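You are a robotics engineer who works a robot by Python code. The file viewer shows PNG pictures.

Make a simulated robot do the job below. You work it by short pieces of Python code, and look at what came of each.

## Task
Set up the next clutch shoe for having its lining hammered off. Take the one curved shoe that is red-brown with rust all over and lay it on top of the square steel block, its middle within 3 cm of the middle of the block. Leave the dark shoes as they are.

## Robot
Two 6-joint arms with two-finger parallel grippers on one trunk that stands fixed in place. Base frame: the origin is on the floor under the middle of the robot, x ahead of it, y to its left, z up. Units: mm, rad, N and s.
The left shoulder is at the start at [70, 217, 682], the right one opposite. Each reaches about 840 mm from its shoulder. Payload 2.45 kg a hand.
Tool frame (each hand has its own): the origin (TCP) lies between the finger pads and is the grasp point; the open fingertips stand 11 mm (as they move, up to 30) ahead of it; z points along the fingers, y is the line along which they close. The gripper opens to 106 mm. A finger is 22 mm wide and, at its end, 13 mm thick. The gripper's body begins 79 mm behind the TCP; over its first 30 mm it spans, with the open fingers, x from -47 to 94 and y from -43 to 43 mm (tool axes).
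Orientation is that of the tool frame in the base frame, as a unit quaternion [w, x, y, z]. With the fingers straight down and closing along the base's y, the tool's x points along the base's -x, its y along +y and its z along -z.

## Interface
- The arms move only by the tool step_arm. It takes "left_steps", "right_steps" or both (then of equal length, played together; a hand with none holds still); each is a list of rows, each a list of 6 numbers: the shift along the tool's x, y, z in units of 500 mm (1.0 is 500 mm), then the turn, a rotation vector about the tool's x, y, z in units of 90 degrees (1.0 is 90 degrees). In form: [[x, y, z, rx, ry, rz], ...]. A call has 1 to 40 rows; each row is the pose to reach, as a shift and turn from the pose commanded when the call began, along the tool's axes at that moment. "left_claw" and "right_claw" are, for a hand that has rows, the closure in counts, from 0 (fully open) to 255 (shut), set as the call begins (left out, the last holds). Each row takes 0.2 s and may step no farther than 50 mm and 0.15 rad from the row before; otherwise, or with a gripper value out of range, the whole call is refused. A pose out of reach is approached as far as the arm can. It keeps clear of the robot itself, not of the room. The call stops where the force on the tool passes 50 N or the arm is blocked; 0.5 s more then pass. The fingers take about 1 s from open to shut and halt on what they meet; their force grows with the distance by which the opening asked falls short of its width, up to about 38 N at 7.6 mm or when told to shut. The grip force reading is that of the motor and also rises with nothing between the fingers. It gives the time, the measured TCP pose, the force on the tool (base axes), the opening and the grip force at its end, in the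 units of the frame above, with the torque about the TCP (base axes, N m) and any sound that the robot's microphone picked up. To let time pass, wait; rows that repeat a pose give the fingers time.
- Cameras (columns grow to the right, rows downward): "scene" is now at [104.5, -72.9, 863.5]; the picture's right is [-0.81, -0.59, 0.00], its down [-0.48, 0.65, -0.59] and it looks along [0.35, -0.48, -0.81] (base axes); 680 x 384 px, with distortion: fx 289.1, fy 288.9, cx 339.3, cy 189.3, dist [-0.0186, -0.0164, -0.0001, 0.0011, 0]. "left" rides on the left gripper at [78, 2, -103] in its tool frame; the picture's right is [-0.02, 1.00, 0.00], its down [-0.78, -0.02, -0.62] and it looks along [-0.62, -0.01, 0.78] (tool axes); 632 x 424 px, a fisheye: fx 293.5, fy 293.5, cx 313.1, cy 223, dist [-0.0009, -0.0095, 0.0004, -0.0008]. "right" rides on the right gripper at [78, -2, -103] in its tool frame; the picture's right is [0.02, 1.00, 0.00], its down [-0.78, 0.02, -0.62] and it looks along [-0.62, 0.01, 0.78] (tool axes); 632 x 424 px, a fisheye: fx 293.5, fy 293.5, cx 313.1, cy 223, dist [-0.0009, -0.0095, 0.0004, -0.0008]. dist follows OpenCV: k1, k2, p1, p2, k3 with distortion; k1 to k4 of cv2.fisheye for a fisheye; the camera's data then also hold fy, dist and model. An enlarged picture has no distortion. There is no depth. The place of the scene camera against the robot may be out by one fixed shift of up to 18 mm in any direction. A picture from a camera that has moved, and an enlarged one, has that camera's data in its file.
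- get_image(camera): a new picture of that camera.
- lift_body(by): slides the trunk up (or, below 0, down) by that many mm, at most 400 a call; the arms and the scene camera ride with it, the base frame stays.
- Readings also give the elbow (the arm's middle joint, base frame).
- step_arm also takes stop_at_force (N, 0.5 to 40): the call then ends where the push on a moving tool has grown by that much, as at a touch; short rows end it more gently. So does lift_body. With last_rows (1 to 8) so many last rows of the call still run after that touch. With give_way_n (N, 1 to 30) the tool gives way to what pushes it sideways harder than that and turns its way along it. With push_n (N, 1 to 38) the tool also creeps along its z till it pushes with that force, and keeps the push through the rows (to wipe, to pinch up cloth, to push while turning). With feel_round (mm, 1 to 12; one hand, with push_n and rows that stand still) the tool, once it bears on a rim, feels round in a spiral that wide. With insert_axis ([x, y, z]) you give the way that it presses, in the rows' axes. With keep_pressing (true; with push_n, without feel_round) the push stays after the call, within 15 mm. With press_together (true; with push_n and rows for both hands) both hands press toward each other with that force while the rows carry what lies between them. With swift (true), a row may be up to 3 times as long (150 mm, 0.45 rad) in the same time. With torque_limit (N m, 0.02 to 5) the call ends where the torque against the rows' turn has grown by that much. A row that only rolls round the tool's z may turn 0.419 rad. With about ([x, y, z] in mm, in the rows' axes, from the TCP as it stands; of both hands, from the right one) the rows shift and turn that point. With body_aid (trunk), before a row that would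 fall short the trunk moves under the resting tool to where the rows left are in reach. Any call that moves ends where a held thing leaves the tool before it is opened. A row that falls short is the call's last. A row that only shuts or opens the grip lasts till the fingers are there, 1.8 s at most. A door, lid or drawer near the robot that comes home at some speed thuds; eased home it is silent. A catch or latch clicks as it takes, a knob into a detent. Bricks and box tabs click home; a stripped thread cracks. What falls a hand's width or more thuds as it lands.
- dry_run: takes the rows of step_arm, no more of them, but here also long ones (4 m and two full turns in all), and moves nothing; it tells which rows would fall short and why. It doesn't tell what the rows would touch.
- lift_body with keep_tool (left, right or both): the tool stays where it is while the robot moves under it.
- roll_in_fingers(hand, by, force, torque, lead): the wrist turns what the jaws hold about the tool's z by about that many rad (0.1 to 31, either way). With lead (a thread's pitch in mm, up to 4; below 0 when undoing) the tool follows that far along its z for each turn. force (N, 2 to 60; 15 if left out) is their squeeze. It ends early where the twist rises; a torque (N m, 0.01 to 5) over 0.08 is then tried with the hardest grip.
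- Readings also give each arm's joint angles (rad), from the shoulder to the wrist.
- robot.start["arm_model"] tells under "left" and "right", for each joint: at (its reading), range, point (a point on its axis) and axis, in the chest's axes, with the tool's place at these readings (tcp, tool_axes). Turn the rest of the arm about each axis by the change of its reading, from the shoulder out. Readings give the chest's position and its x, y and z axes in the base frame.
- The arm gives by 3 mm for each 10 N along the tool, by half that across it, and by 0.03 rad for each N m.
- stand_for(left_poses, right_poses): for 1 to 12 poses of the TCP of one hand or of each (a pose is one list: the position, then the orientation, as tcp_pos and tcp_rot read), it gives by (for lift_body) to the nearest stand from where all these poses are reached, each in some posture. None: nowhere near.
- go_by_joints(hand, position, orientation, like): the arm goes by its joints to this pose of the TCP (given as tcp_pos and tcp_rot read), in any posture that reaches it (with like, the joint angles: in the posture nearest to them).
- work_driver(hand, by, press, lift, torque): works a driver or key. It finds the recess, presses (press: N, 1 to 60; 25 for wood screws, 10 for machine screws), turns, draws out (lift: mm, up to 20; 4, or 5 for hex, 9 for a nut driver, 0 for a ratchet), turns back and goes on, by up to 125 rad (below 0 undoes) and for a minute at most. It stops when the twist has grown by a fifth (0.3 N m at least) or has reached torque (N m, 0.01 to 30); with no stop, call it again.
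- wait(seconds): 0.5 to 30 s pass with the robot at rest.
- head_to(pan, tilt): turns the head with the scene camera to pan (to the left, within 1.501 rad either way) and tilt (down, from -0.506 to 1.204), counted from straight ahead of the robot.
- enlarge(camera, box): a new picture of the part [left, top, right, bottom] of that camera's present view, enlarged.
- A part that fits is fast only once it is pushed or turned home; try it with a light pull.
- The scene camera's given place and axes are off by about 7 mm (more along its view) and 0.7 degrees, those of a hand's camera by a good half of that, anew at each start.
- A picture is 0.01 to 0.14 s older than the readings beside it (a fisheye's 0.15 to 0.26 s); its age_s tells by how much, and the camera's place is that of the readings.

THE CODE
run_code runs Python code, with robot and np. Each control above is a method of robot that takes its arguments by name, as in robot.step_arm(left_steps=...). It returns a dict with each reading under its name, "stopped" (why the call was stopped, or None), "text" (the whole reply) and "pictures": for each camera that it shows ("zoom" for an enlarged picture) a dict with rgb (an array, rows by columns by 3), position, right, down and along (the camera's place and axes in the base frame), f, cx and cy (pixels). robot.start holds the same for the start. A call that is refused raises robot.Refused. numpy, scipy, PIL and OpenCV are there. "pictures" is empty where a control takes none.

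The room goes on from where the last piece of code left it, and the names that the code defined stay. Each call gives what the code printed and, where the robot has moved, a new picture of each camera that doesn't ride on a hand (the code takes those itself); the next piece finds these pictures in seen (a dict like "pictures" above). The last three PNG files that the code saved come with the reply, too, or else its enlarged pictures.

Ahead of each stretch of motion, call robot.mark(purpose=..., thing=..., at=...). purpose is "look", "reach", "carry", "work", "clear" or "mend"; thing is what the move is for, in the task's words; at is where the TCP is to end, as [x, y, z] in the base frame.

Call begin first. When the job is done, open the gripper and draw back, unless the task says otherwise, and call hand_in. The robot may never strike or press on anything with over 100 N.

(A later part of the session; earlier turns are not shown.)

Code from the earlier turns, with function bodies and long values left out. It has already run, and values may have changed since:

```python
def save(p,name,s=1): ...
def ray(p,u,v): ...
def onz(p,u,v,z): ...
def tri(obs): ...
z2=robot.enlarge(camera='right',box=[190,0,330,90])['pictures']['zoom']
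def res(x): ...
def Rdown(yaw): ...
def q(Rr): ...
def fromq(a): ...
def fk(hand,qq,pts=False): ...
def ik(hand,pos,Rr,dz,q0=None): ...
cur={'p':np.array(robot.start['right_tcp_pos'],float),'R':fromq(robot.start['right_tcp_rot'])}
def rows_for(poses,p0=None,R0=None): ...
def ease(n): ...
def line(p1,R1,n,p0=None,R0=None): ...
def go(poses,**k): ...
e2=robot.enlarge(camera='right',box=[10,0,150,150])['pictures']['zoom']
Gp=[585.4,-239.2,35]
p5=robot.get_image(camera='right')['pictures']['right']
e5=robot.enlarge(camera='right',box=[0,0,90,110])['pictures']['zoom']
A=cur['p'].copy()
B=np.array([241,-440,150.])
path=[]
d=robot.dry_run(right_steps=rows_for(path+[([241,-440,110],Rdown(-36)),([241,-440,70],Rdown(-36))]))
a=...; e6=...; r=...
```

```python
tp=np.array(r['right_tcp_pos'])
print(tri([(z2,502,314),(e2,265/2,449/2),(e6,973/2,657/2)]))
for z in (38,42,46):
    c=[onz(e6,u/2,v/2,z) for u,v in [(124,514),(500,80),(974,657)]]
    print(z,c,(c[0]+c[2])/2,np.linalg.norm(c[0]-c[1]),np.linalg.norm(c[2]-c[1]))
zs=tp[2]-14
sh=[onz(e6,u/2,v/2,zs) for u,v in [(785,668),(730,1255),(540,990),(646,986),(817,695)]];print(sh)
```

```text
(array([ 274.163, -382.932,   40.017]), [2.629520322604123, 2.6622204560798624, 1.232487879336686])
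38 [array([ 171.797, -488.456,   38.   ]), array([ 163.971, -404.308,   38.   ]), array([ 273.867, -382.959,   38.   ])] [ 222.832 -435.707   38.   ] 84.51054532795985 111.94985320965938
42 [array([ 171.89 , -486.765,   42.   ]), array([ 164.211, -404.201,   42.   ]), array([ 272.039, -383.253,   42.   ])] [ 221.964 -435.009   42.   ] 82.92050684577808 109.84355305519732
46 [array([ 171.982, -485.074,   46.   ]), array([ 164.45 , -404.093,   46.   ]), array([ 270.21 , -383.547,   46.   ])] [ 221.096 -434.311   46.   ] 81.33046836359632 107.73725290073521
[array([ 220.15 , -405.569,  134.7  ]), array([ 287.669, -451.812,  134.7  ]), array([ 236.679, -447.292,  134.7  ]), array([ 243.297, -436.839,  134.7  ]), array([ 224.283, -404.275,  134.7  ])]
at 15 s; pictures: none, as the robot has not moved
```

```python
cur['p']=tp.copy()
T=np.array([215.5,-440,88.])
A=cur['p'].copy();path=[]
for s in ease(7):
    p=A+(T-A)*s;p[:2]=A[:2]+(T-A)[:2]*(1-(1-s)**2);path.append((p,Rdown(-36)))
robot.mark(purpose='carry',thing='red-brown rusty clutch shoe',at=[215.5,-440,77])
r=go(path)
if r['stopped'] is None and r['right_wrist_force'][2]<2:
    r=go([(T-[0,0,k],Rdown(-36)) for k in (3,6,8,10,12,14,16,18,20)],stop_at_force=3)
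p7=robot.get_image(camera='right')['pictures']['right'];save(p7,'p7.png',2)
```

```text
t: 16.4
left_tcp_pos: [531.7, 216.9, 366.3]
left_tcp_rot: [-0.001, 0.0, 1.0, 0.0]
left_wrist_force: [-0.1, 0.1, 0.8]
left_ft_torque: [-0.04, -0.05, 0.01]
left_finger_gap: 106.1
left_finger_force: 0.1
left_joint angles: [0.436, 0.0, 0.0, 1.538, 0.0, -1.976, 0.0]
left_elbow: [224.0, 216.1, 484.9]
right_tcp_pos: [215.1, -439.6, 87.8]
right_tcp_rot: [0.0, 0.309, 0.951, 0.0]
right_wrist_force: [0.5, 0.3, -2.0]
right_ft_torque: [0.0, -0.02, -0.02]
right_finger_gap: 21.8
right_finger_force: 38.0
right_joint angles: [-0.527, 0.632, 0.0, 1.415, 0.696, -0.92, 0.517]
right_elbow: [-24.6, -393.3, 517.9]
right joints allow a turn about the tool's z of: [2.443, -3.491]
trunk travel left (down, up): [-215.0, 725.0]
chest position: [1.7, 0.2, 740.6]
chest axes: [[1.0, 0.0, -0.002], [0.0, 1.0, 0.0011], [0.002, -0.0011, 1.0]]
head pan, tilt: [-0.941, 0.935]
t: 18.6
left_tcp_pos: [531.6, 217.0, 366.1]
left_tcp_rot: [-0.001, 0.0, 1.0, 0.0]
left_wrist_force: [-0.1, 0.5, -0.6]
left_ft_torque: [0.03, 0.02, -0.02]
left_finger_gap: 106.1
left_finger_force: 0.0
left_joint angles: [0.436, 0.0, 0.0, 1.538, 0.0, -1.976, 0.0]
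left_elbow: [224.0, 216.1, 484.9]
right_tcp_pos: [215.5, -439.8, 74.3]
right_tcp_rot: [0.001, 0.309, 0.951, 0.0]
right_wrist_force: [-1.0, 0.7, -0.1]
right_ft_torque: [-0.04, -0.01, -0.02]
right_finger_gap: 21.8
right_finger_force: 37.9
right_joint angles: [-0.485, 0.593, 0.0, 1.346, 0.679, -0.901, 0.471]
right_elbow: [-18.4, -384.3, 508.1]
right joints allow a turn about the tool's z of: [2.443, -3.491]
trunk travel left (down, up): [-215.0, 725.0]
chest position: [1.6, 0.4, 740.5]
chest axes: [[1.0, 0.0, -0.0019], [0.0, 1.0, 0.0008], [0.0019, -0.0008, 1.0]]
head pan, tilt: [-0.941, 0.935]
stopped in row 8 (right hand): the force on the tool changed by as much as was asked; the commanded pose now lies on the row's line, as far along as the tool got
at 19 s; pictures: scene, p7.png
```

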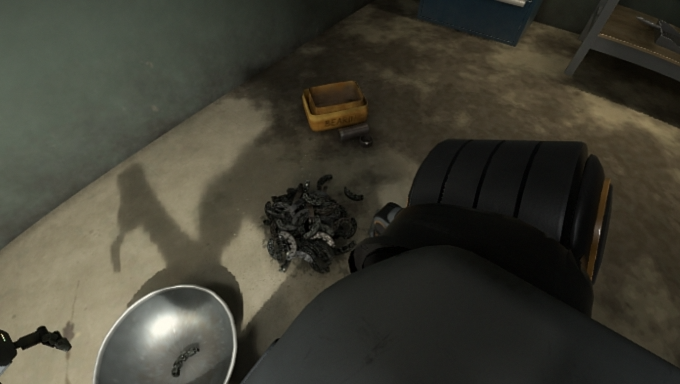

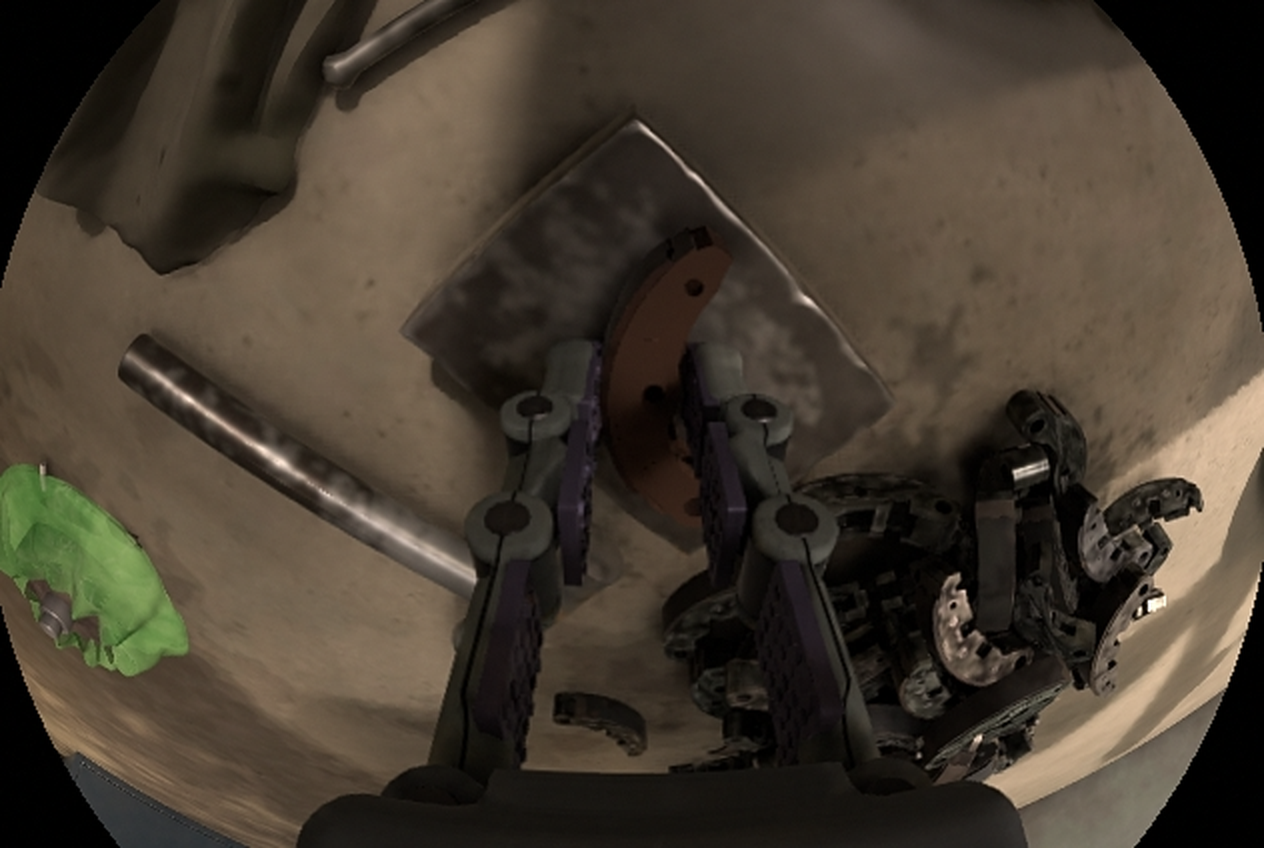

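```python
U=cur['p']+[0,0,105]
path=line(U,cur['R'],7)
d=robot.dry_run(right_steps=rows_for(path));print(d['text'],ik('right',U,cur['R'],60,r['right_joint angles']))
if 'every row' in d['text']:
    robot.mark(purpose='clear',thing='red-brown rusty clutch shoe',at=list(map(float,U)))
    r=go([(cur['p'],cur['R'])],right_claw=110)
    if r['right_finger_gap']>45:
        r=go(path)
    p8=robot.get_image(camera='right')['pictures']['right'];save(p8,'p8.png',2)
    e8=robot.enlarge(camera='right',box=[225,30,425,230])['pictures']['zoom'];a=np.clip((e8['rgb']/255.)**0.7*255,0,255);save({'rgb':a},'e8.png',2)
    z9=robot.enlarge(camera='scene',box=[220,150,420,290])['pictures']['zoom'];save(z9,'z9.png')
```

```text
every row is in reach (array([-0.816,  1.039,  0.   ,  1.784,  0.873, -0.876,  0.868]), np.float64(2.0691316789454157e-13), np.float64(2.703424845191407e-16))
t: 19.4
left_tcp_pos: [531.7, 217.0, 366.3]
left_tcp_rot: [-0.001, 0.0, 1.0, 0.0]
left_wrist_force: [0.2, 0.0, 0.4]
left_mean force: [0.16, -0.11, 0.07]
left_ft_torque: [0.0, 0.03, 0.01]
left_finger_gap: 106.1
left_finger_force: 0.0
left_joint angles: [0.436, 0.0, 0.0, 1.538, 0.0, -1.976, 0.0]
left_elbow: [224.0, 216.1, 484.9]
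right_tcp_pos: [214.8, -438.0, 74.7]
right_tcp_rot: [0.0, 0.309, 0.951, 0.0]
right_wrist_force: [0.8, 0.1, -0.3]
right_mean force: [0.12, -0.02, 0.29]
right_ft_torque: [0.04, 0.01, 0.02]
right_finger_gap: 59.8
right_finger_force: 0.1
right_joint angles: [-0.485, 0.592, 0.0, 1.347, 0.679, -0.902, 0.473]
right_elbow: [-18.4, -384.3, 508.1]
right joints allow a turn about the tool's z of: [2.443, -3.491]
trunk travel left (down, up): [-215.0, 725.0]
chest position: [1.6, 0.3, 740.6]
chest axes: [[1.0, 0.0, -0.0019], [0.0, 1.0, 0.0009], [0.0019, -0.0009, 1.0]]
head pan, tilt: [-0.941, 0.935]
t: 21.3
left_tcp_pos: [531.6, 216.9, 366.3]
left_tcp_rot: [-0.001, 0.0, 1.0, 0.0]
left_wrist_force: [-0.5, -0.8, -0.3]
left_ft_torque: [0.0, 0.01, -0.01]
left_finger_gap: 106.1
left_finger_force: 0.0
left_joint angles: [0.436, 0.0, 0.0, 1.538, 0.0, -1.976, 0.0]
left_elbow: [224.0, 216.1, 484.9]
right_tcp_pos: [215.3, -438.3, 180.4]
right_tcp_rot: [0.0, 0.309, 0.951, 0.0]
right_wrist_force: [0.7, 0.1, 1.4]
right_ft_torque: [0.03, 0.0, -0.01]
right_finger_gap: 59.8
right_finger_force: 0.0
right_joint angles: [-0.826, 1.051, 0.0, 1.792, 0.874, -0.869, 0.883]
right_elbow: [-19.1, -476.7, 617.8]
right joints allow a turn about the tool's z of: [2.094, -3.84]
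trunk travel left (down, up): [-215.0, 725.0]
chest position: [1.6, 0.2, 740.6]
chest axes: [[1.0, 0.0, -0.0019], [0.0, 1.0, 0.0011], [0.0019, -0.0011, 1.0]]
head pan, tilt: [-0.941, 0.935]
at 21 s; pictures: scene, p8.png, e8.png, z9.png
```

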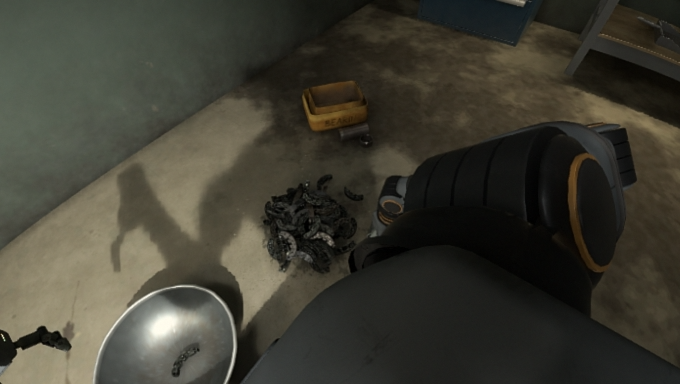

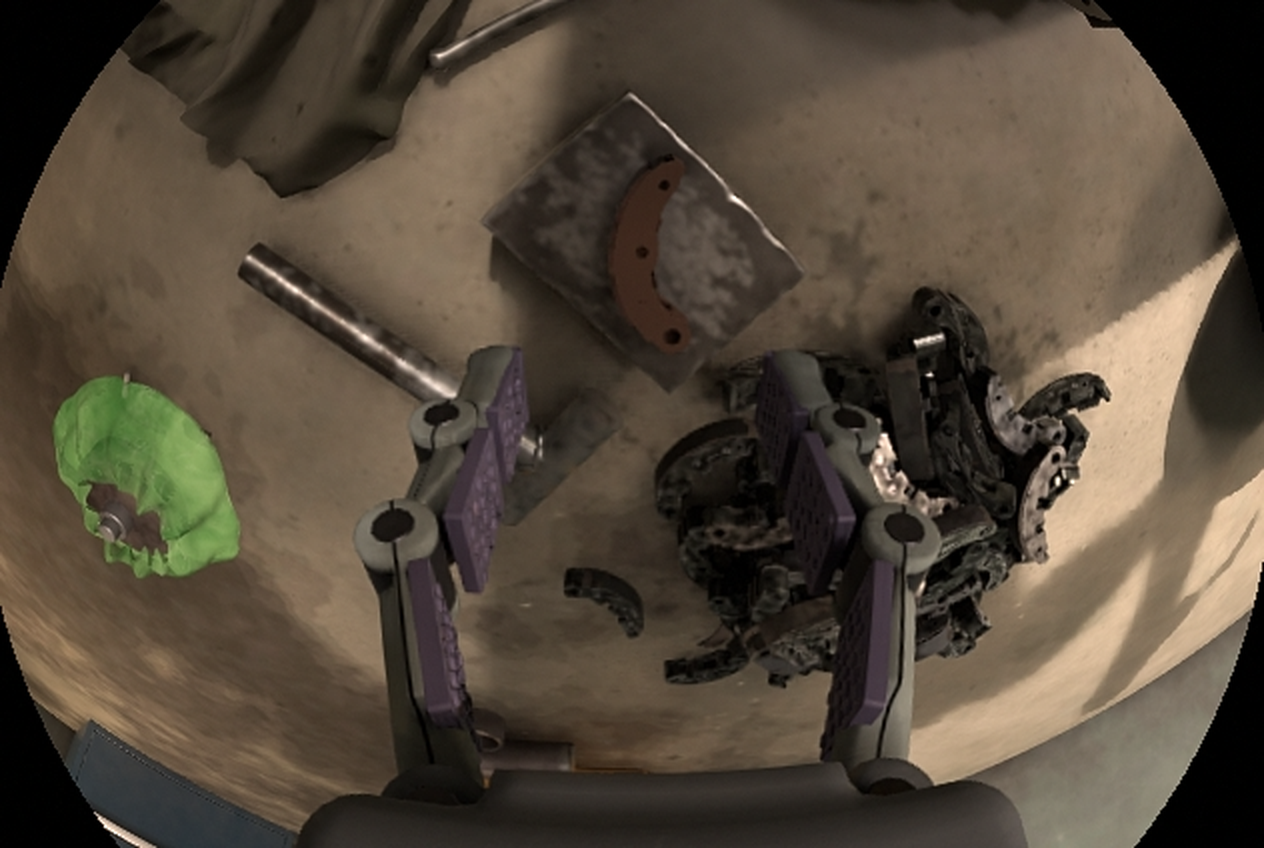

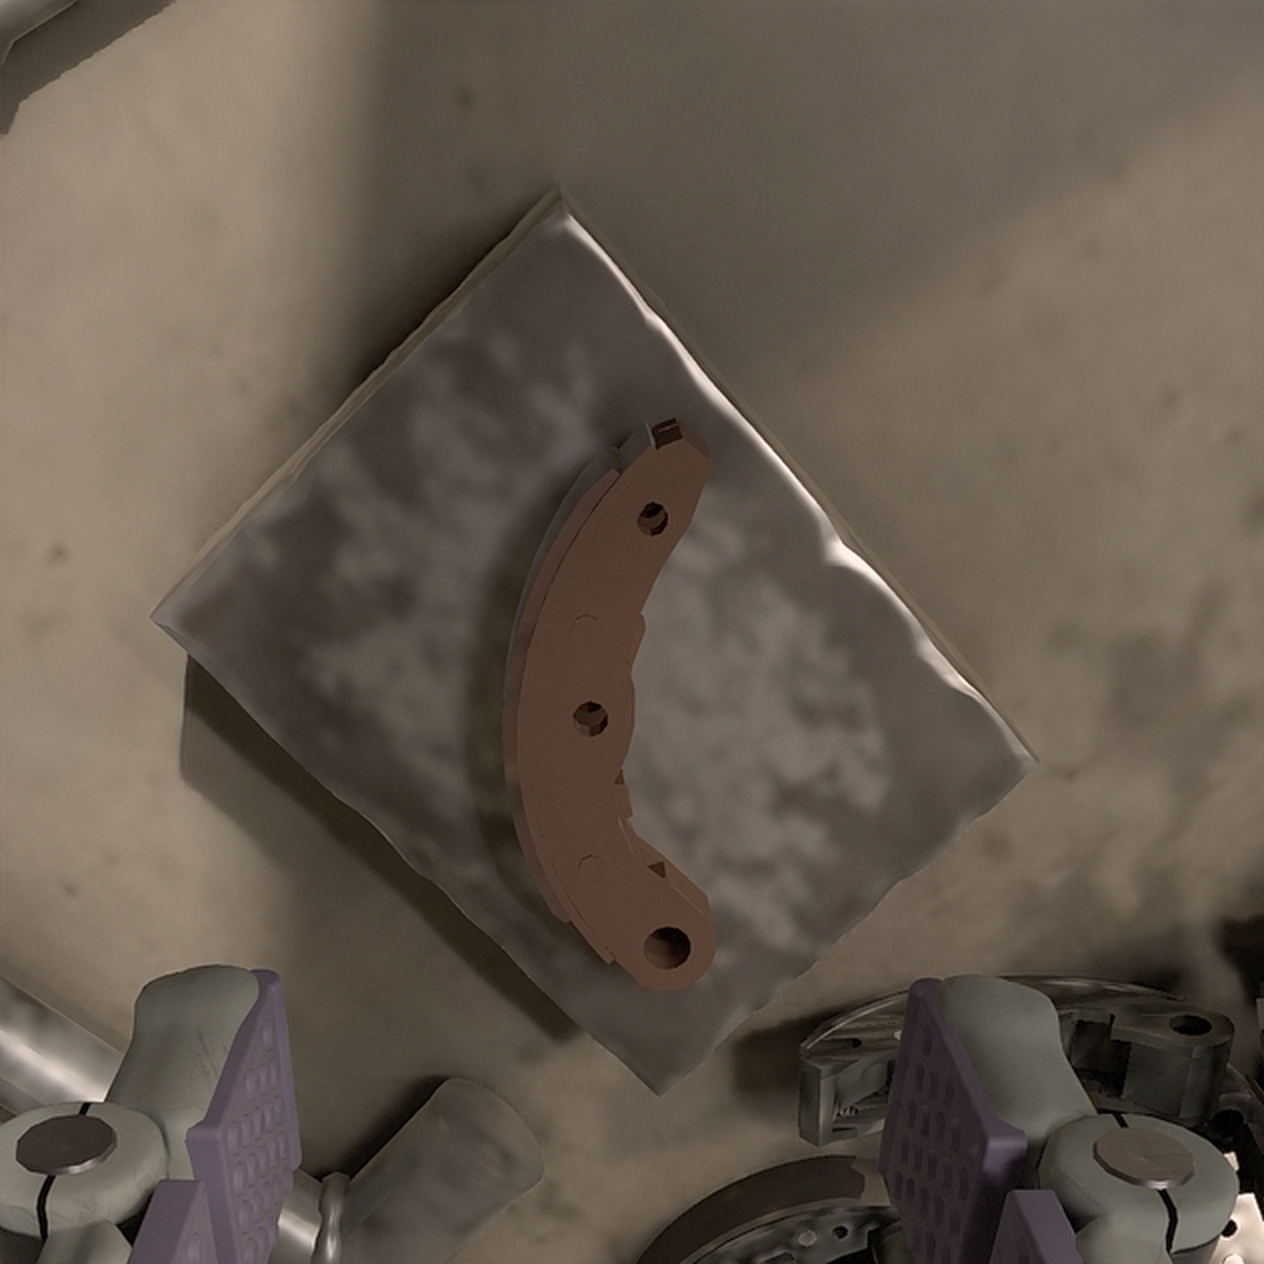

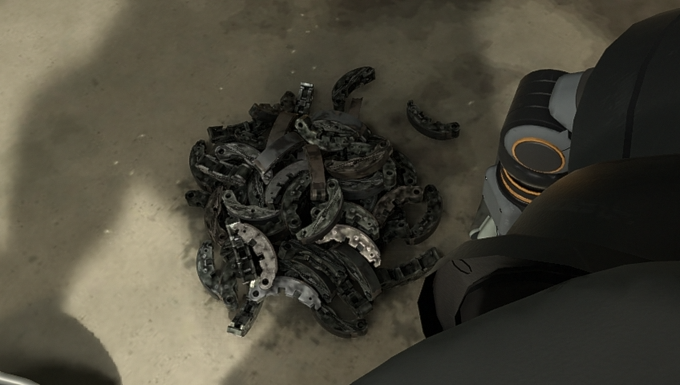

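```python
c=np.array([onz(e8,u/2,v/2,40) for u,v in [(152,620),(562,200),(1037,763),(660,1095)]]).mean(0)
s=(onz(e8,503/2,720/2,62)+ (onz(e8,712/2,442/2,62)+onz(e8,716/2,990/2,62))/2)/2
print(c,s,np.linalg.norm((c-s)[:2]),onz(e8,590/2,719/2,62))
```

```text
[ 226.975 -435.02    40.   ] [ 222.495 -433.841   62.   ] 4.632376201573128 [ 218.975 -434.959   62.   ]
at 21 s; pictures: none, as the robot has not moved
```

Request:
hand_in()

```text
Handed in.
```

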